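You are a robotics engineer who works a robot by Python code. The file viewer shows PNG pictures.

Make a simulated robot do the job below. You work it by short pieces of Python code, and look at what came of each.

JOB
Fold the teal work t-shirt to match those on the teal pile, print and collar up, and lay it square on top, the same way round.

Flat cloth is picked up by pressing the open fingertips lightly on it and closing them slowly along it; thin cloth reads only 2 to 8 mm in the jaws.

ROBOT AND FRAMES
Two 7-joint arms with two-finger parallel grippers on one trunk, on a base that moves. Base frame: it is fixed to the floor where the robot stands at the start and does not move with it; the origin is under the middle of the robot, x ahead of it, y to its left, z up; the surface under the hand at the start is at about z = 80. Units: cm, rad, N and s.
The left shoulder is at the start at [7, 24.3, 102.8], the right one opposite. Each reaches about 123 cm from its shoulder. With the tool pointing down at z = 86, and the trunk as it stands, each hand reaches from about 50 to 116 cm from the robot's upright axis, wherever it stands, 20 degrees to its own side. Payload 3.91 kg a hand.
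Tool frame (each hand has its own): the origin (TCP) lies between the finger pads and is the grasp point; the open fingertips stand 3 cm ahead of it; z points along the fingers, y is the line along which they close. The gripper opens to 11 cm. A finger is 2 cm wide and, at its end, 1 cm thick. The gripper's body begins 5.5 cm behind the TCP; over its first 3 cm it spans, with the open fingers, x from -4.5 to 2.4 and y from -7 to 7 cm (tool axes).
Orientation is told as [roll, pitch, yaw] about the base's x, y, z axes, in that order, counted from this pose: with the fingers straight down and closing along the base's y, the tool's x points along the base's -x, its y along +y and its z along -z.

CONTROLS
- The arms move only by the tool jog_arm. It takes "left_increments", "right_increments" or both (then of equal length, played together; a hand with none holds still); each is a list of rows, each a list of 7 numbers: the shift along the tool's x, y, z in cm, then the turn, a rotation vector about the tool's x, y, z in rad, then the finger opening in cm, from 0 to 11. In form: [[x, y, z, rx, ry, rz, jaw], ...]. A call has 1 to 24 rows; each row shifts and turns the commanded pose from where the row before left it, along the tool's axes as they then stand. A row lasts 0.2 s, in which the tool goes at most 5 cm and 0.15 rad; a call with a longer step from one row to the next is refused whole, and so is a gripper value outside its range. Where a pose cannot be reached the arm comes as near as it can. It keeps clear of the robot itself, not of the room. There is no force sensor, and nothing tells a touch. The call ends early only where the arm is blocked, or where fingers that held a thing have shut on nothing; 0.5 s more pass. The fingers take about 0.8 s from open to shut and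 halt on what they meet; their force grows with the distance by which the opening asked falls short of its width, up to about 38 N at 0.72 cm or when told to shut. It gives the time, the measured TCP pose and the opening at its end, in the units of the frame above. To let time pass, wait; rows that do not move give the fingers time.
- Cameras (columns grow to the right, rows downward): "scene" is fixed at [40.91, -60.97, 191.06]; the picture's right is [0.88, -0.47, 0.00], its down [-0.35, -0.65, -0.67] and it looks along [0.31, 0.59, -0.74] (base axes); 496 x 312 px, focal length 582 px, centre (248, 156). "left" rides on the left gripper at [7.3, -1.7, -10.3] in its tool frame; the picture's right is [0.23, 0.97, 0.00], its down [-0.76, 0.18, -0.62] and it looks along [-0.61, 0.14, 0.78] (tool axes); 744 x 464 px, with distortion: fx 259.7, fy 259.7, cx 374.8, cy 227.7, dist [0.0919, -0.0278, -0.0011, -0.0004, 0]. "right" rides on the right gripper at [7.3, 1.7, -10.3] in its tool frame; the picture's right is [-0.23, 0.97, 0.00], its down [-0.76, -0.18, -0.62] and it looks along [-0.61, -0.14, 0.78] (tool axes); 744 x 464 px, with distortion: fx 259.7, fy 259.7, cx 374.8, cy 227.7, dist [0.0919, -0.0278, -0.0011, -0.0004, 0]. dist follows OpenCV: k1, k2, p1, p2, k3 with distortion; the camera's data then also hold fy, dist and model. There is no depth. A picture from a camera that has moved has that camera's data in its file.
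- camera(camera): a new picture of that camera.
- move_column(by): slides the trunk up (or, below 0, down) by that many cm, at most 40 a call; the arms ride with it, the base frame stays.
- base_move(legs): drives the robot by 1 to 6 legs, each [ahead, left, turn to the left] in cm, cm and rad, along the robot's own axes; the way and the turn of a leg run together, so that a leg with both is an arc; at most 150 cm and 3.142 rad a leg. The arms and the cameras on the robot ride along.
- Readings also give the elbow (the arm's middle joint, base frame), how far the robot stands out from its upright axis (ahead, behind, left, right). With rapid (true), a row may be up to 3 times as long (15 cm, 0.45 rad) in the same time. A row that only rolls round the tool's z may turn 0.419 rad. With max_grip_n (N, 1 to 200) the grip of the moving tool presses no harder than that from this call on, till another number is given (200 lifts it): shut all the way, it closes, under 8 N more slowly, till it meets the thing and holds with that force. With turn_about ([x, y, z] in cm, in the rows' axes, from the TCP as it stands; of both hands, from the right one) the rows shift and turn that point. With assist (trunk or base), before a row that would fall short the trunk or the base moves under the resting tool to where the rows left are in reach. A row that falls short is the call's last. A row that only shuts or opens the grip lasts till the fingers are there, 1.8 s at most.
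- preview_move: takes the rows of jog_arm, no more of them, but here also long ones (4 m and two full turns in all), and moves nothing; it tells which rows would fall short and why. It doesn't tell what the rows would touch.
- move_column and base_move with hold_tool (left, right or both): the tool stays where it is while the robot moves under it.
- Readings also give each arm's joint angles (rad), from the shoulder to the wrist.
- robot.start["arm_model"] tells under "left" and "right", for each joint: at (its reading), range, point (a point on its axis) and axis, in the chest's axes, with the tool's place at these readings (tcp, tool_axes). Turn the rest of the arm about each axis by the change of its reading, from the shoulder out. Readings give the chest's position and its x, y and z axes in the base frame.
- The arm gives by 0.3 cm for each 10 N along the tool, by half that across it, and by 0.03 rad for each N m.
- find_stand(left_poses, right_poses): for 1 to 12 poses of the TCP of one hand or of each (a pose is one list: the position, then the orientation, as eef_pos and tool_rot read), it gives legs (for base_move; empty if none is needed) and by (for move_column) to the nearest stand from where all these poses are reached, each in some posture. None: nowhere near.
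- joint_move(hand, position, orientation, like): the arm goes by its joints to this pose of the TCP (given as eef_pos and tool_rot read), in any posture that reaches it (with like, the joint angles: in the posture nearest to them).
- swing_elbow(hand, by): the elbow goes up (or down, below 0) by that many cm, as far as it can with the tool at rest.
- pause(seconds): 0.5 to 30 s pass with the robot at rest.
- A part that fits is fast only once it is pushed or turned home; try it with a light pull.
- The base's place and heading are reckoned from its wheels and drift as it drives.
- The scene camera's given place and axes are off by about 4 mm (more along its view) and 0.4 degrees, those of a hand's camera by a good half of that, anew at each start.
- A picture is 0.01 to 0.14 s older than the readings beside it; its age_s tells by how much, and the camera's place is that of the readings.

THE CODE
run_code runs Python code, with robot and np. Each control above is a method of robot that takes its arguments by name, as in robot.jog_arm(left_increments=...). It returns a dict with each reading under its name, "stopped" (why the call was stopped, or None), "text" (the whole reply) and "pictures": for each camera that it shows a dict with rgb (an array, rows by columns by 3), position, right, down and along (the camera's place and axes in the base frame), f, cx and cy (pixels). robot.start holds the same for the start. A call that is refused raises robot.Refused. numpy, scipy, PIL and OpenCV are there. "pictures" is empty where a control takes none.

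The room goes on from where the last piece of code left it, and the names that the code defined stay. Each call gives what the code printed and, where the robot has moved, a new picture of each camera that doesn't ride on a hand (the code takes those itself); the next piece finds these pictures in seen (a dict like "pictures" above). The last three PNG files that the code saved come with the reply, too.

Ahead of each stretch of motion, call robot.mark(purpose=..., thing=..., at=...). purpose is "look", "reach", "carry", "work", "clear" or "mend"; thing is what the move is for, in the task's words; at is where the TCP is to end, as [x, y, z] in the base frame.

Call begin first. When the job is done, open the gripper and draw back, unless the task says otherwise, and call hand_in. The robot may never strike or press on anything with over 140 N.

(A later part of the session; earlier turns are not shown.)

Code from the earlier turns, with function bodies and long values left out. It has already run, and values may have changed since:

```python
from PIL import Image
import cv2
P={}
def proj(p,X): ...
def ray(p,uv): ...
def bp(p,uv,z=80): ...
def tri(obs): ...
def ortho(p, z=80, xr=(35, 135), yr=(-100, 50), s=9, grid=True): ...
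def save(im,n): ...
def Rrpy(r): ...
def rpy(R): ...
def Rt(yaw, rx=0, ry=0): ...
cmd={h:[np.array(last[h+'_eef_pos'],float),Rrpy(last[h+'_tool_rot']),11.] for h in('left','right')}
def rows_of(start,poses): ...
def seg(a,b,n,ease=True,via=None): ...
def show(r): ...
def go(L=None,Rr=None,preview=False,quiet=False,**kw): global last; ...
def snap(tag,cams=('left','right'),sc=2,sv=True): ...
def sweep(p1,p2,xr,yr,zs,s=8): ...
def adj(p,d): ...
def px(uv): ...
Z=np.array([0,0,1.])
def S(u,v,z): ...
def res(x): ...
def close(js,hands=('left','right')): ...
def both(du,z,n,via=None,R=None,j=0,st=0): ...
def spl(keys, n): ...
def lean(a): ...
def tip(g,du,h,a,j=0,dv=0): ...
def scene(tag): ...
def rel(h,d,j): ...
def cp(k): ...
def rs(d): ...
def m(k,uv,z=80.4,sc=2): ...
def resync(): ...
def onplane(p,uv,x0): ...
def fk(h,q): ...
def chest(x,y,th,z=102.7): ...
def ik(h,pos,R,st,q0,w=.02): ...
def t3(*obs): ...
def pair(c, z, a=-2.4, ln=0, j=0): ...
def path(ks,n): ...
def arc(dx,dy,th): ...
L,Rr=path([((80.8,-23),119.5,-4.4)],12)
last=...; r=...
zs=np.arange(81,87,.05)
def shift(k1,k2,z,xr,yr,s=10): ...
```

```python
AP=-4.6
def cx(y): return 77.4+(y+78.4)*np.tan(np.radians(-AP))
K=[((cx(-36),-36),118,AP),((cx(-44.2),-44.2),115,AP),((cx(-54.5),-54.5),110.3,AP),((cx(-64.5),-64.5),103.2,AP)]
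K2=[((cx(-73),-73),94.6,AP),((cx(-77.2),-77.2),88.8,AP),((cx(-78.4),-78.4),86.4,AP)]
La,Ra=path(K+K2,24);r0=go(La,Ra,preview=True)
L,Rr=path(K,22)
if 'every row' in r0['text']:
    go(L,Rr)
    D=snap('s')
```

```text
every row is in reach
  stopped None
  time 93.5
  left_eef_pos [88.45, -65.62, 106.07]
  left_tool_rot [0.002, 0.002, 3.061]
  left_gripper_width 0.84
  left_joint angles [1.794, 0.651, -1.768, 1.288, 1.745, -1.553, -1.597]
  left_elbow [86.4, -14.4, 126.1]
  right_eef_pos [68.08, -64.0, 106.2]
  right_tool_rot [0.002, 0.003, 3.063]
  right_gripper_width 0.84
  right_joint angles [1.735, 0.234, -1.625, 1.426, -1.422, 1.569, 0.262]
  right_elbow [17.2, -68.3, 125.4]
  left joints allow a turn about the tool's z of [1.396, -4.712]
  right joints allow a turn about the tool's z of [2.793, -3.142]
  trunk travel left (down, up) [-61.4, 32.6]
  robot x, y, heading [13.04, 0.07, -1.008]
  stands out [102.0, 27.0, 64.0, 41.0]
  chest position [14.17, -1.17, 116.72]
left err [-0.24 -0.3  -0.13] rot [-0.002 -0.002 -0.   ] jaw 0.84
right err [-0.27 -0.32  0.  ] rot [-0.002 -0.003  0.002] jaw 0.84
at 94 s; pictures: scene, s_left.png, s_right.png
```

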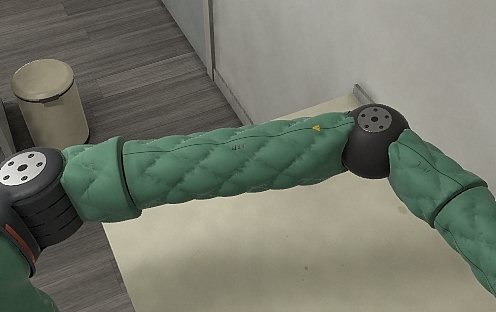

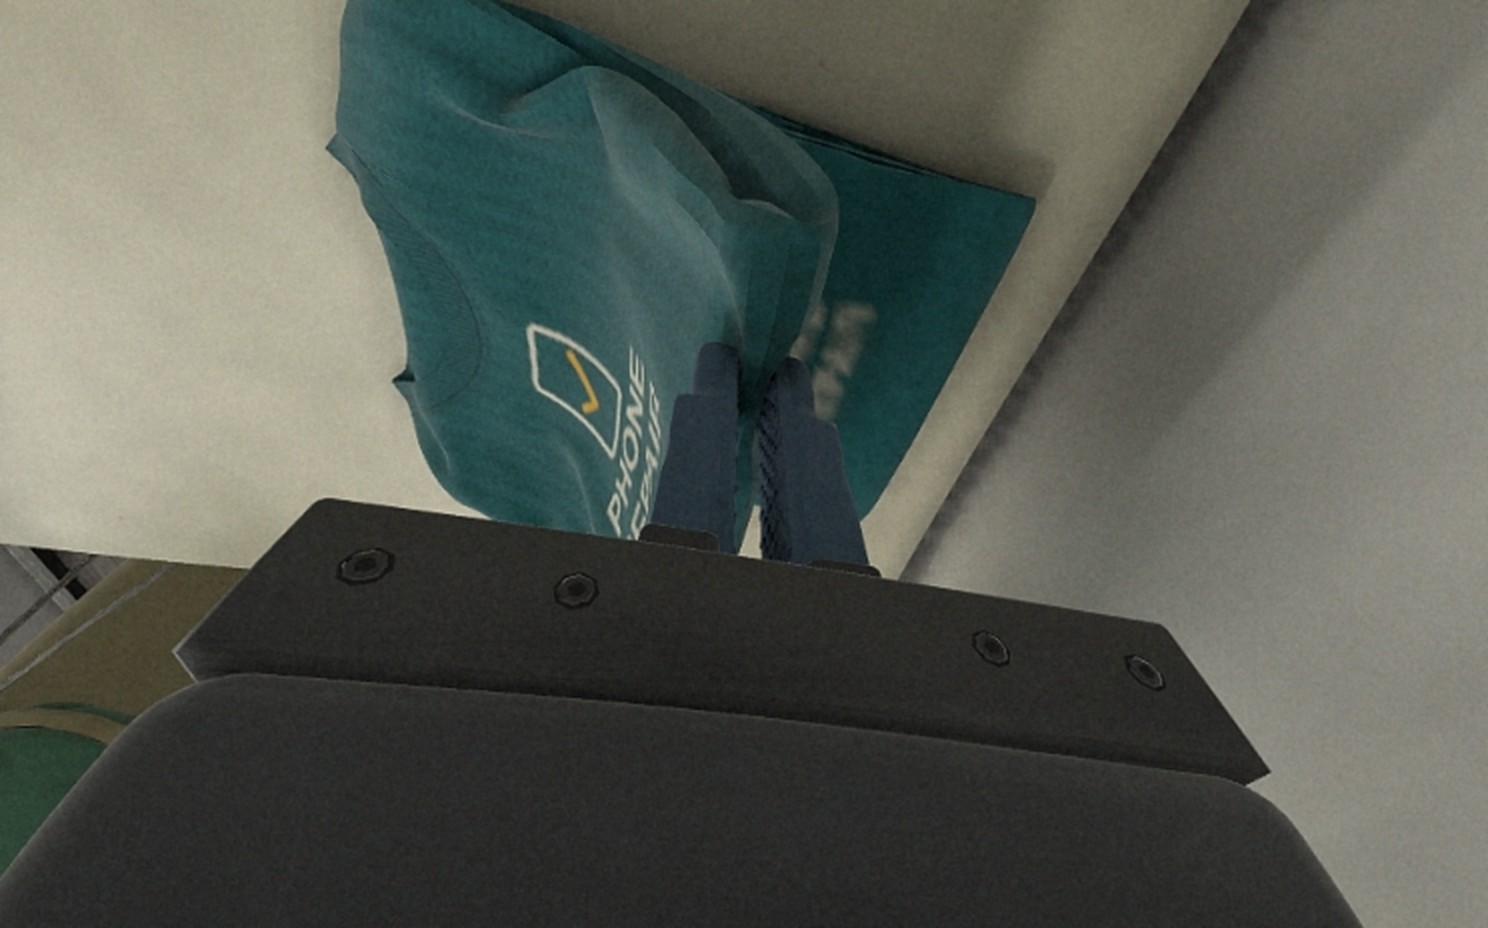

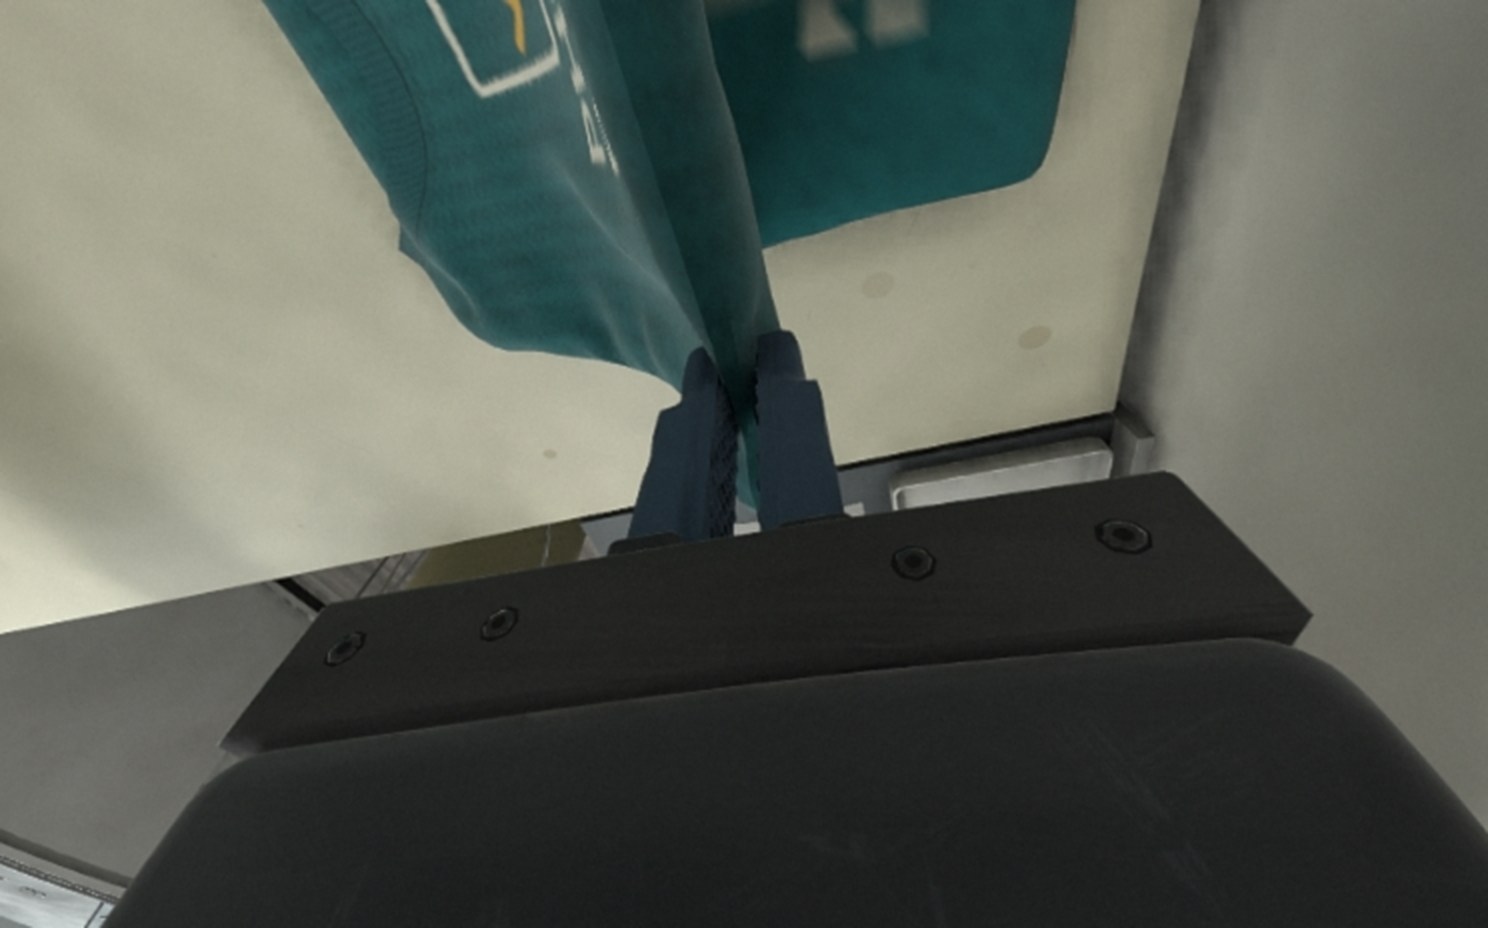

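```python
pile=np.array([[66.4,-48.0],[72.8,-45.2],[87.6,-46.2],[93.5,-50.5],[90.6,-81.2],[64.4,-78.7]])
def ov(k,z,xr=(55,105),yr=(-94,-36),s=16):
    im=ortho(cp(k),z,xr,yr,s);im=np.clip((im/255.)**.75*290,0,255).astype(np.uint8)
    pts=np.array([[(yr[1]-y)*s,(xr[1]-x)*s] for x,y in pile],np.int32);cv2.polylines(im,[pts],True,(255,0,0),1);return im
save(ov('sleft',85),'s_o1.png');save(ov('sright',85),'s_o2.png')
print('collar tip near',t3(('sleft',(393,379)),('sright',(399,249))))
print('rect',t3(('sleft',(538,388)),('sright',(484,96))))
print('edge',m('sright',(1118,408),80),m('sright',(1198,2),80),m('sleft',(1248,2),80),m('sleft',(900,578),80))
print('pile corners',t3(('sleft',(1035,200)),('rleft',(1396,258))),m('sright',(1040,175),83.3))
```

```text
collar tip near (array([ 71.13, -40.9 ,  80.48]), np.float64(0.07))
rect (array([ 76.27, -53.78,  86.92]), np.float64(0.04))
edge [ 43.18 -87.25  80.  ] [ 68.65 -88.    80.  ] [ 99.83 -89.75  80.  ] [ 52.75 -87.6   80.  ]
pile corners (array([ 90.34, -82.06,  83.14]), np.float64(0.14)) [ 64.06 -79.51  83.3 ]
at 94 s; pictures: s_o1.png, s_o2.png
```

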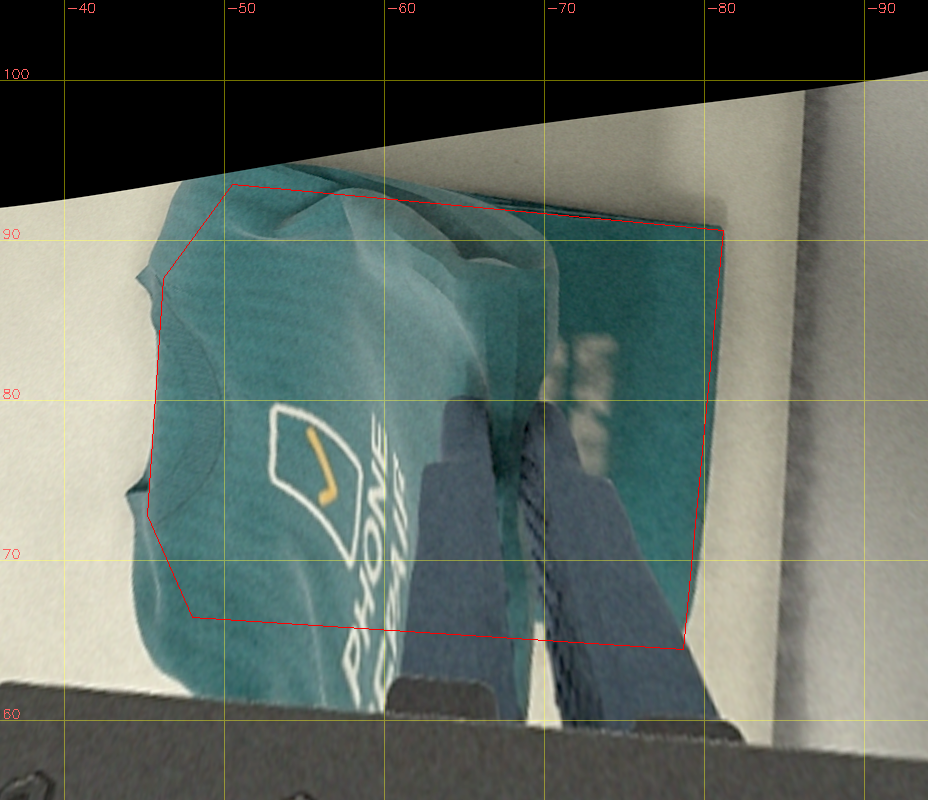

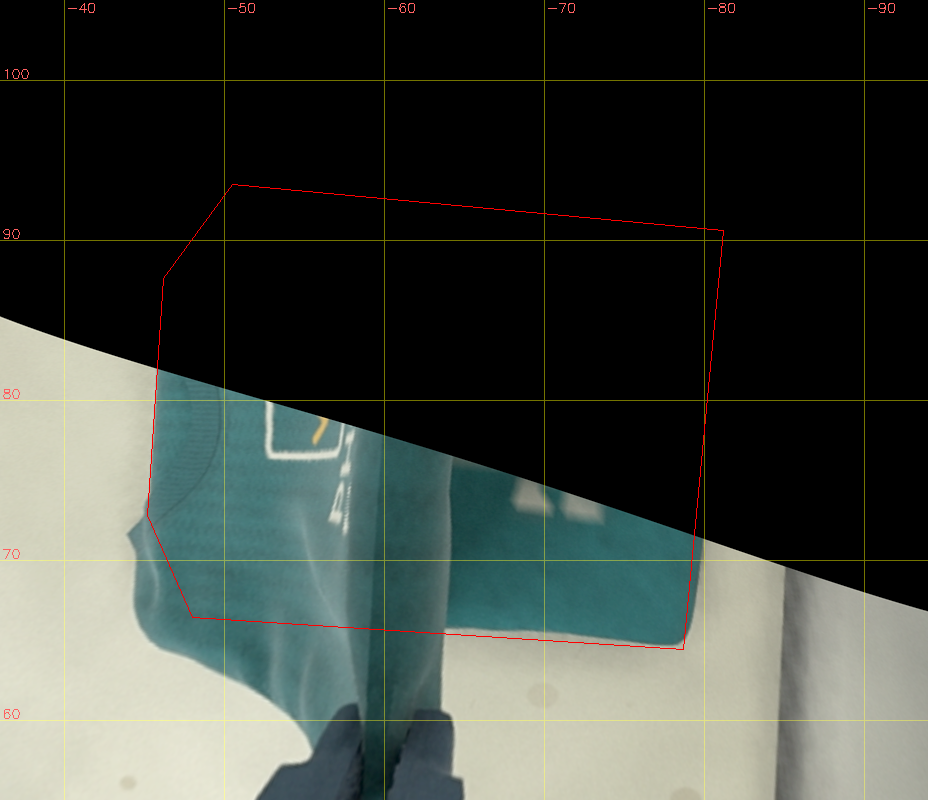

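```python
resync()
K2=[((78.2,-73.3),94.8,AP),((77.8,-77.6),89.2,AP),((77.65,-78.9),86.6,AP)]
L,Rr=path(K2,14)
r0=go(L,Rr,preview=True)
if 'every row' in r0['text']:
    go(L,Rr)
    D=snap('t')
```

```text
every row is in reach
  stopped None
  time 97.6
  left_eef_pos [87.86, -79.67, 89.61]
  left_tool_rot [0.002, 0.002, 3.061]
  left_gripper_width 0.87
  left_joint angles [1.592, 0.325, -1.808, 0.78, 1.742, -1.412, -1.775]
  left_elbow [77.2, -29.9, 116.7]
  right_eef_pos [67.49, -78.04, 89.68]
  right_tool_rot [0.002, 0.003, 3.063]
  right_gripper_width 0.84
  right_joint angles [1.578, 0.234, -1.721, 1.157, -1.517, 1.426, -0.005]
  right_elbow [17.6, -68.9, 116.3]
  left joints allow a turn about the tool's z of [1.047, -4.887]
  right joints allow a turn about the tool's z of [2.967, -2.967]
  trunk travel left (down, up) [-61.4, 32.6]
  robot x, y, heading [13.04, 0.07, -1.008]
  stands out [113.0, 27.0, 47.0, 42.0]
  chest position [14.1, -1.31, 116.43]
left err [0.04 0.05 0.01] rot [-0.002 -0.002 -0.   ] jaw 0.87
right err [0.01 0.04 0.08] rot [-0.002 -0.003  0.002] jaw 0.84
at 98 s; pictures: scene, t_left.png, t_right.png
```

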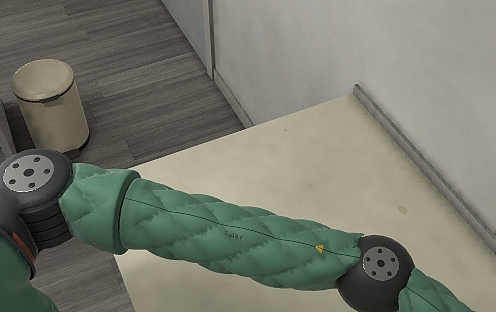

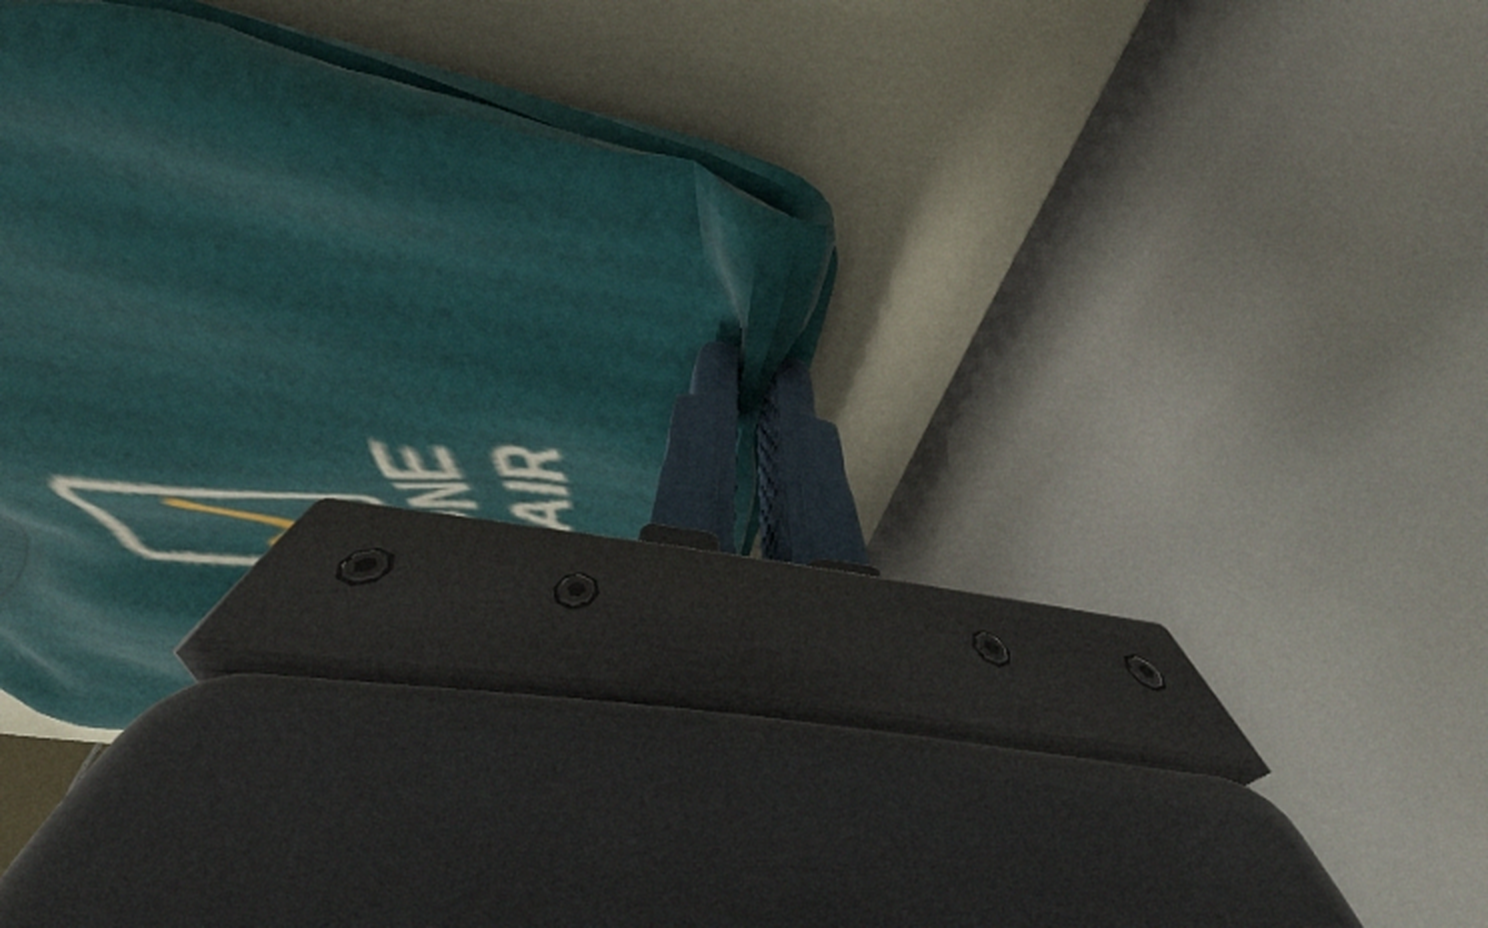

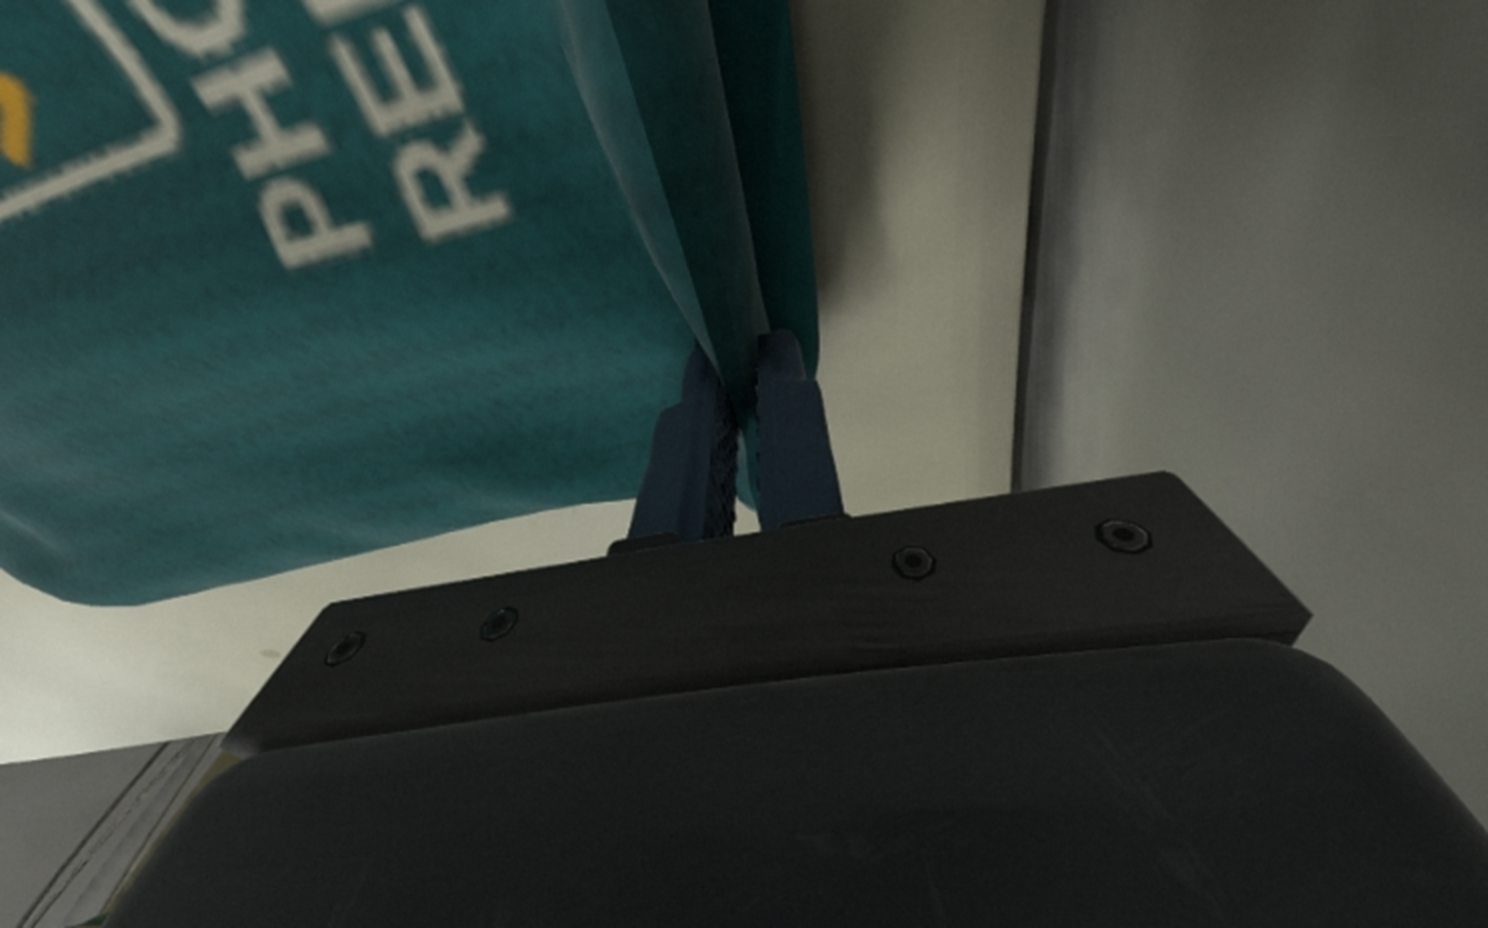

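```python
for z in(85.6,86.3):
    print(z,'rect top',m('tleft',(54,483),z),m('tleft',(143,556),z),'rect bottom near',m('tright',(178,142),z),'R',m('tright',(510,212),z),'Rfar',m('tleft',(560,447),z))
print('pile rect top',m('rleft',(1092,322),84),m('rleft',(1066,364),84),'R',m('rleft',(1172,417),84),m('rleft',(1258,323),84))
save(ov('tleft',86),'t_o1.png');save(ov('tright',86),'t_o2.png')
```

```text
85.6 rect top [ 79.49 -57.37  85.6 ] [ 75.89 -58.28  85.6 ] rect bottom near [ 76.17 -66.97  85.6 ] R [ 72.83 -73.28  85.6 ] Rfar [ 83.44 -73.9   85.6 ]
86.3 rect top [ 80.26 -58.41  86.3 ] [ 76.84 -59.28  86.3 ] rect bottom near [ 76.08 -67.6   86.3 ] R [ 72.91 -73.61  86.3 ] Rfar [ 84.02 -74.14  86.3 ]
pile rect top [ 81.34 -58.72  84.  ] [ 76.76 -58.76  84.  ] R [ 72.21 -73.27  84.  ] [ 83.25 -73.95  84.  ]
at 98 s; pictures: t_o1.png, t_o2.png
```

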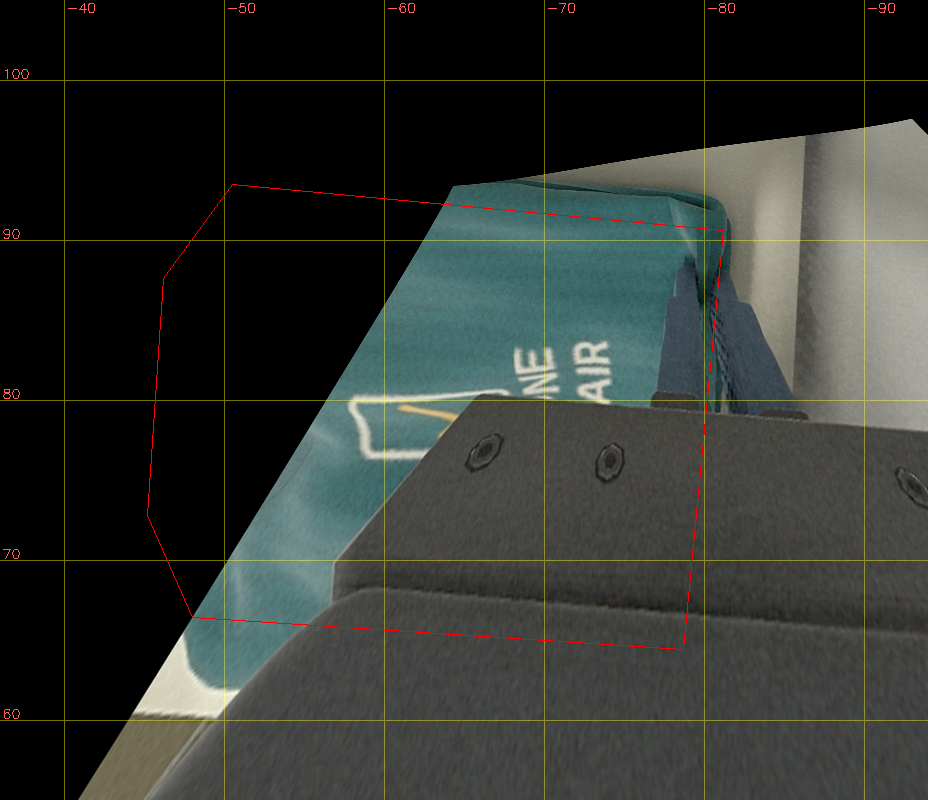

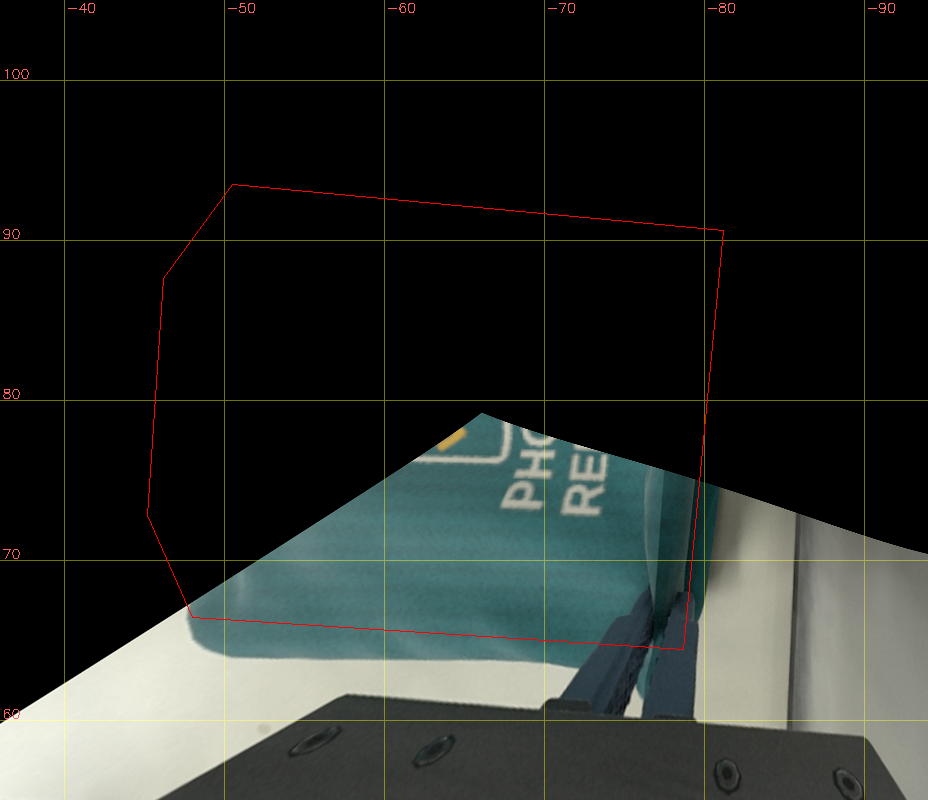

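```python
A={h:[rel(h,0*Z,1.8),rel(h,0*Z,3.2),rel(h,.4*Z,4.5),rel(h,1.2*Z,5.2),rel(h,2.6*Z,5.5),rel(h,4.8*Z,5.5)] for h in cmd}
e1=pair((78.6,-76),98,AP,0,7);e2=pair((85,-52),114,AP,0,10)
L=A['left']+spl([A['left'][-1],e1[0],e2[0]],14);Rr=A['right']+spl([A['right'][-1],e1[1],e2[1]],14)
r0=go(L,Rr,preview=True)
if 'every row' in r0['text']:
    robot.mark(purpose='clear',thing='teal t-shirt on the pile',at=list(e2[0][0]))
    go(L,Rr)
    D=snap('u');save(ov('uleft',86),'u_o.png')
```

```text
every row is in reach
  stopped None
  time 107.9
  left_eef_pos [95.22, -52.65, 117.07]
  left_tool_rot [-0.002, 0.003, 3.06]
  left_gripper_width 9.95
  left_joint angles [1.936, 0.862, -1.752, 1.414, 1.777, -1.7, -1.676]
  left_elbow [89.2, -2.5, 129.8]
  right_eef_pos [74.84, -51.1, 117.07]
  right_tool_rot [-0.002, 0.0, 3.061]
  right_gripper_width 10.03
  right_joint angles [1.843, 0.049, -1.548, 1.36, -1.318, 1.655, 0.401]
  right_elbow [25.3, -62.51, 131.6]
  left joints allow a turn about the tool's z of [1.222, -4.712]
  right joints allow a turn about the tool's z of [2.967, -3.316]
  trunk travel left (down, up) [-61.4, 32.6]
  robot x, y, heading [13.04, 0.07, -1.008]
  stands out [94.0, 27.0, 72.0, 32.0]
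  chest position [14.3, -0.92, 116.82]
left err [0.05 0.17 0.07] rot [ 0.002 -0.003 -0.001] jaw 9.95
right err [0.01 0.08 0.07] rot [ 0.002 -0.    -0.   ] jaw 10.03
at 108 s; pictures: scene, u_left.png, u_right.png, u_o.png
```

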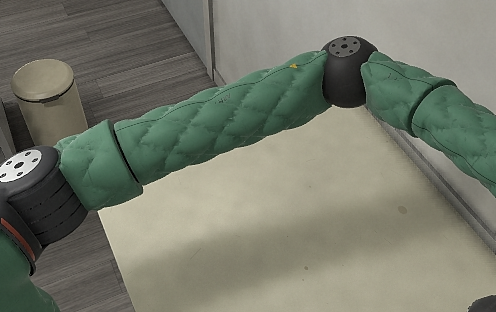

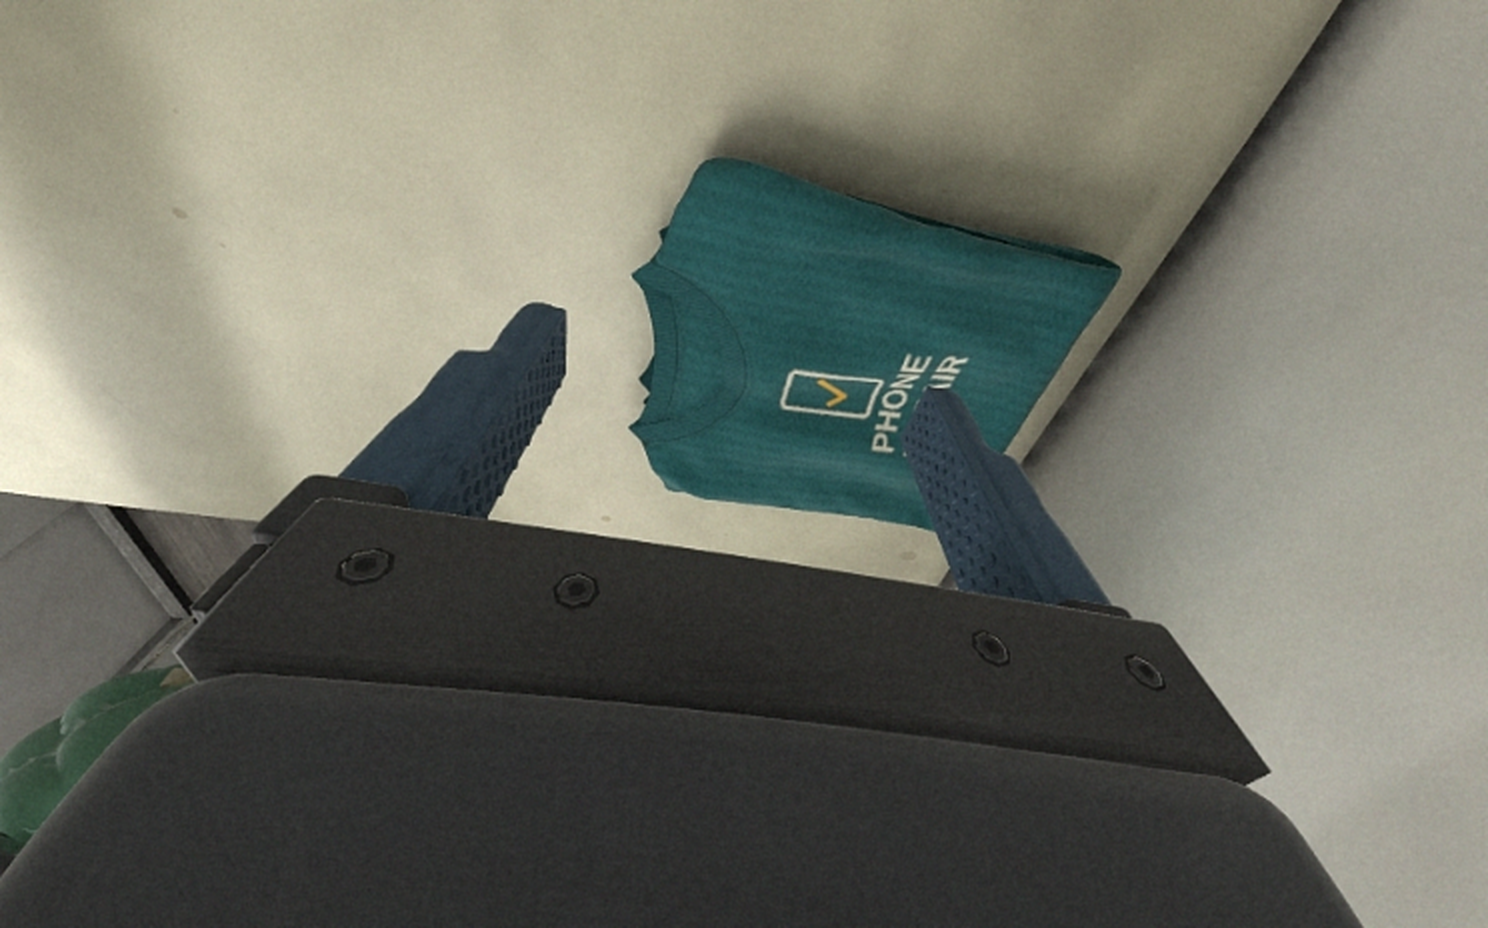

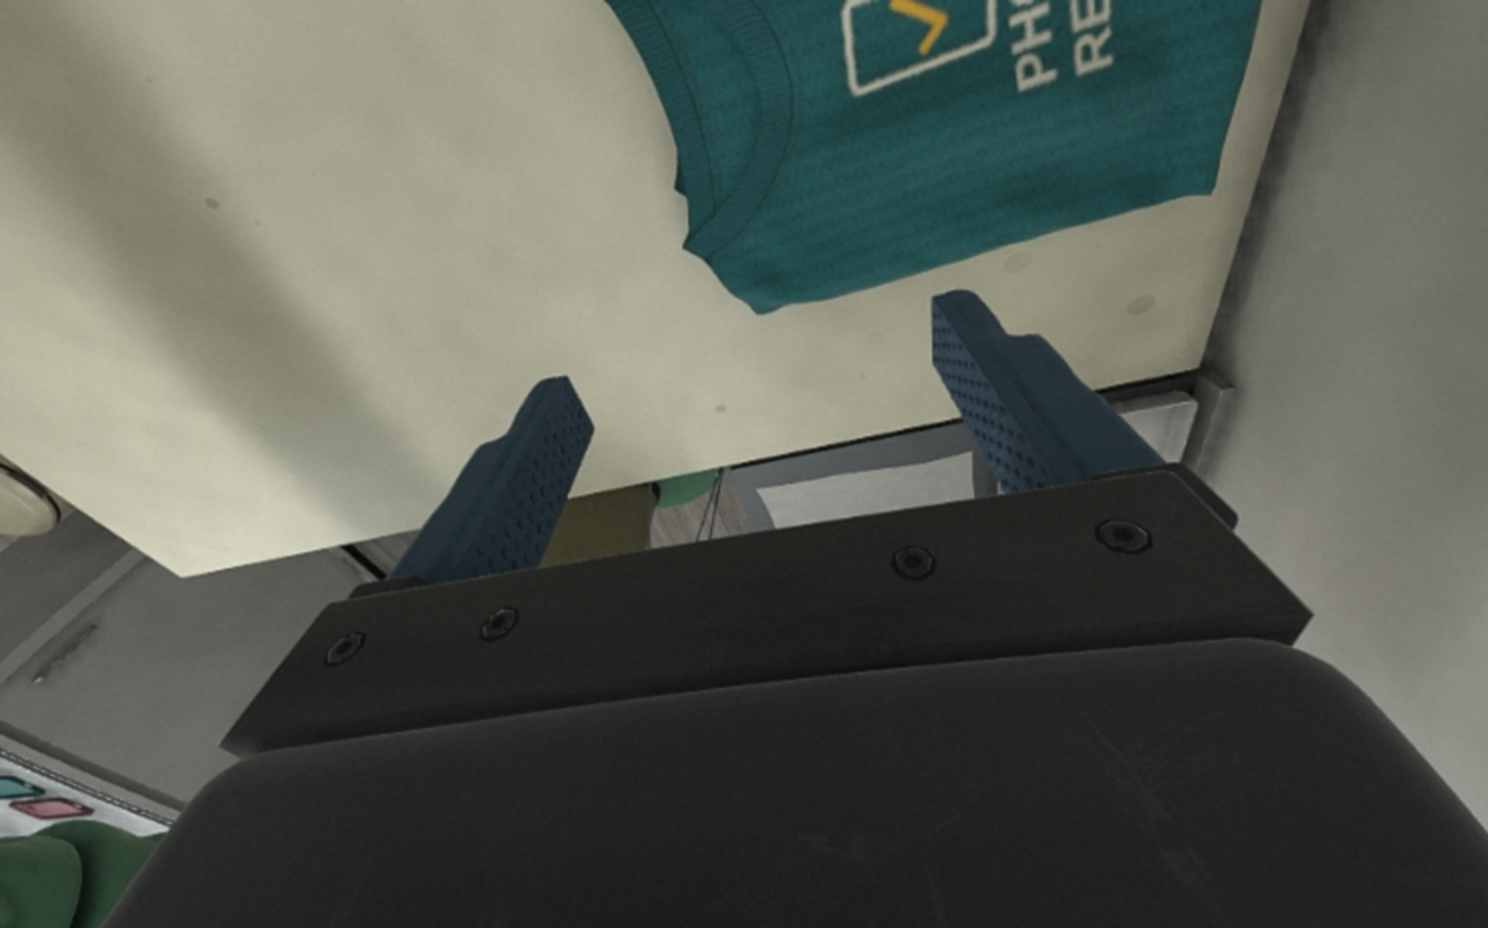

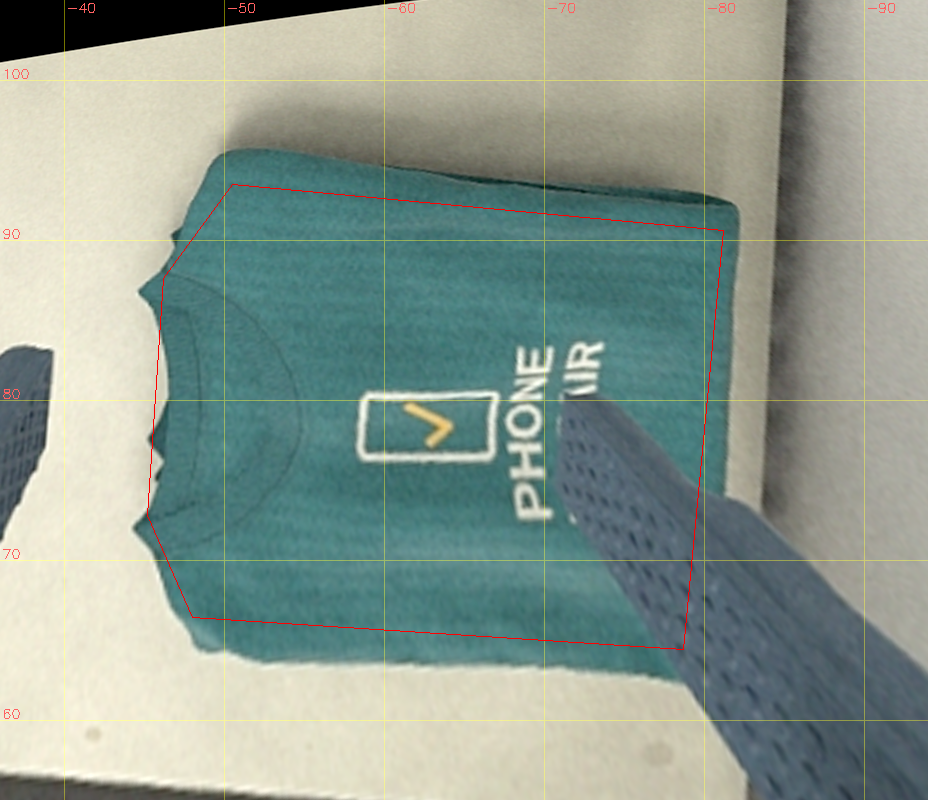

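```python
print('near shoulder',t3(('uleft',(668,489)),('uright',(760,314))),'near collar tip',t3(('uleft',(629,429)),('uright',(683,246))))
print('rect near top',t3(('uleft',(783,408)),('uright',(856,94))),'rect near bottom',t3(('uleft',(870,416)),('uright',(991,42))),'P',t3(('uleft',(874,451)),('uright',(1021,91))))
for z in(85,86,87):
    print(z,'near edge',[m('uright',uv,z)[:2] for uv in[(800,303),(1000,250),(1212,194)]],[m('uleft',uv,z)[:2] for uv in[(705,499),(830,511)]],'far',[m('uleft',uv,z)[:2] for uv in[(725,157),(900,209),(1119,266)]])
save(ov('uright',86),'u_o2.png')
im=Image.fromarray(P['uleft']['rgb']).crop((290,55,590,285));im=im.resize((im.width*4,im.height*4),Image.BICUBIC);im.save('z1.png')
```

```text
near shoulder (array([ 64.6 , -48.5 ,  86.19]), np.float64(0.03)) near collar tip (array([ 71.24, -44.28,  85.3 ]), np.float64(0.04))
rect near top (array([ 76.59, -58.58,  86.5 ]), np.float64(0.06)) rect near bottom (array([ 76.37, -66.99,  85.72]), np.float64(0.21)) P (array([ 73.64, -67.96,  87.57]), np.float64(0.09))
85 near edge [array([ 64.  , -51.88]), array([ 63.22, -67.56]), array([ 62.42, -81.53])] [array([ 62.57, -52.5 ]), array([ 62.72, -66.69])] far [array([ 95.54, -51.03]), array([ 94.04, -64.27]), array([ 92.11, -82.43])]
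86 near edge [array([ 64.42, -51.91]), array([ 63.66, -67.23]), array([ 62.87, -80.86])] [array([ 63.51, -52.48]), array([ 63.66, -66.34])] far [array([ 95.71, -51.05]), array([ 94.24, -63.97]), array([ 92.35, -81.7 ])]
87 near edge [array([ 64.84, -51.94]), array([ 64.1 , -66.89]), array([ 63.33, -80.2 ])] [array([ 64.46, -52.46]), array([ 64.6 , -65.99])] far [array([ 95.87, -51.06]), array([ 94.44, -63.68]), array([ 92.6 , -80.98])]
at 108 s; pictures: u_o2.png, z1.png
```

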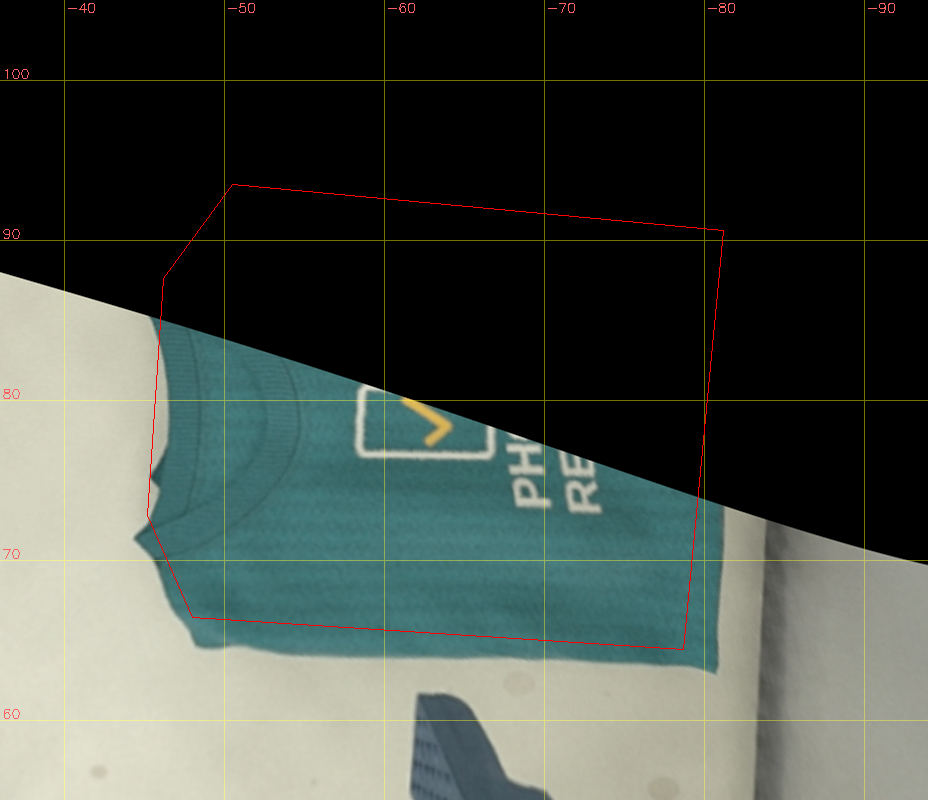

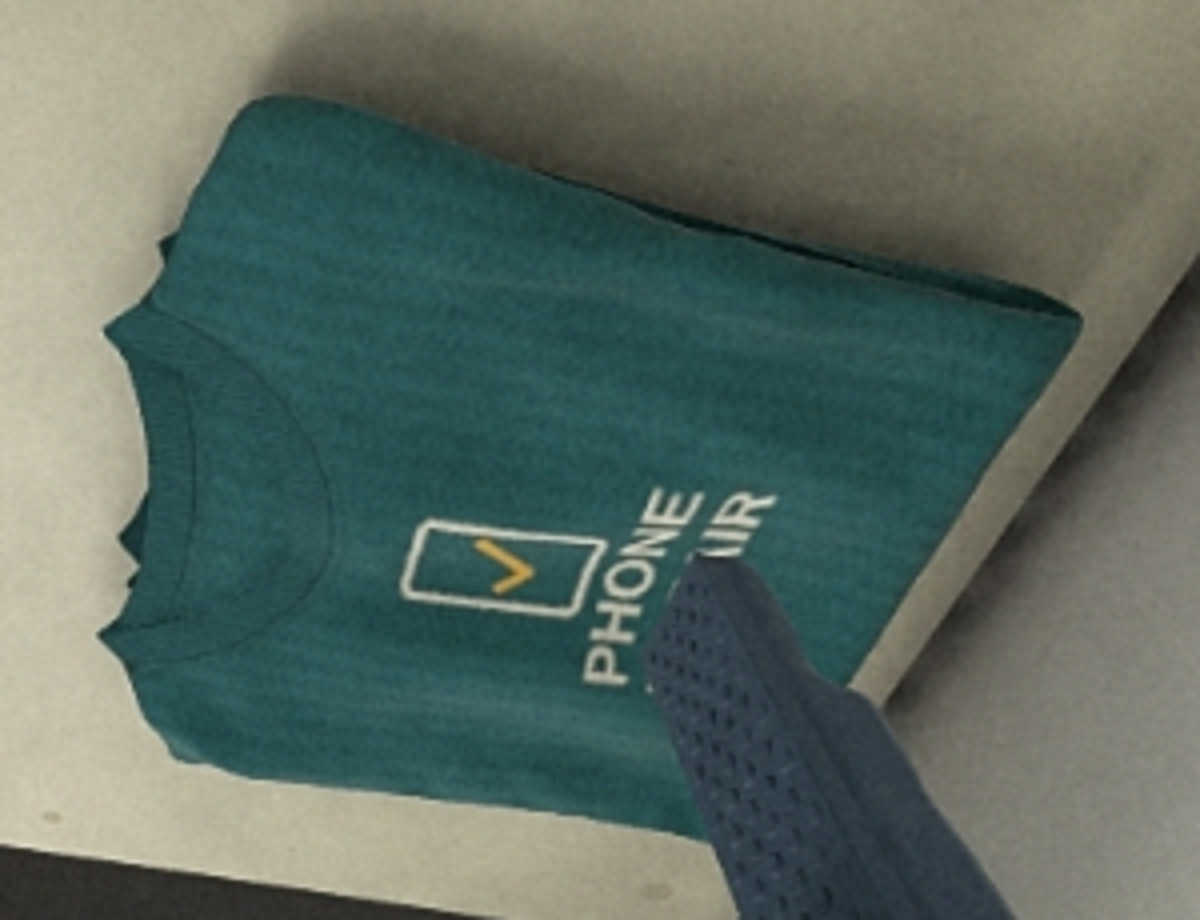

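Request:
hand_in()

```text
Handed in.
```

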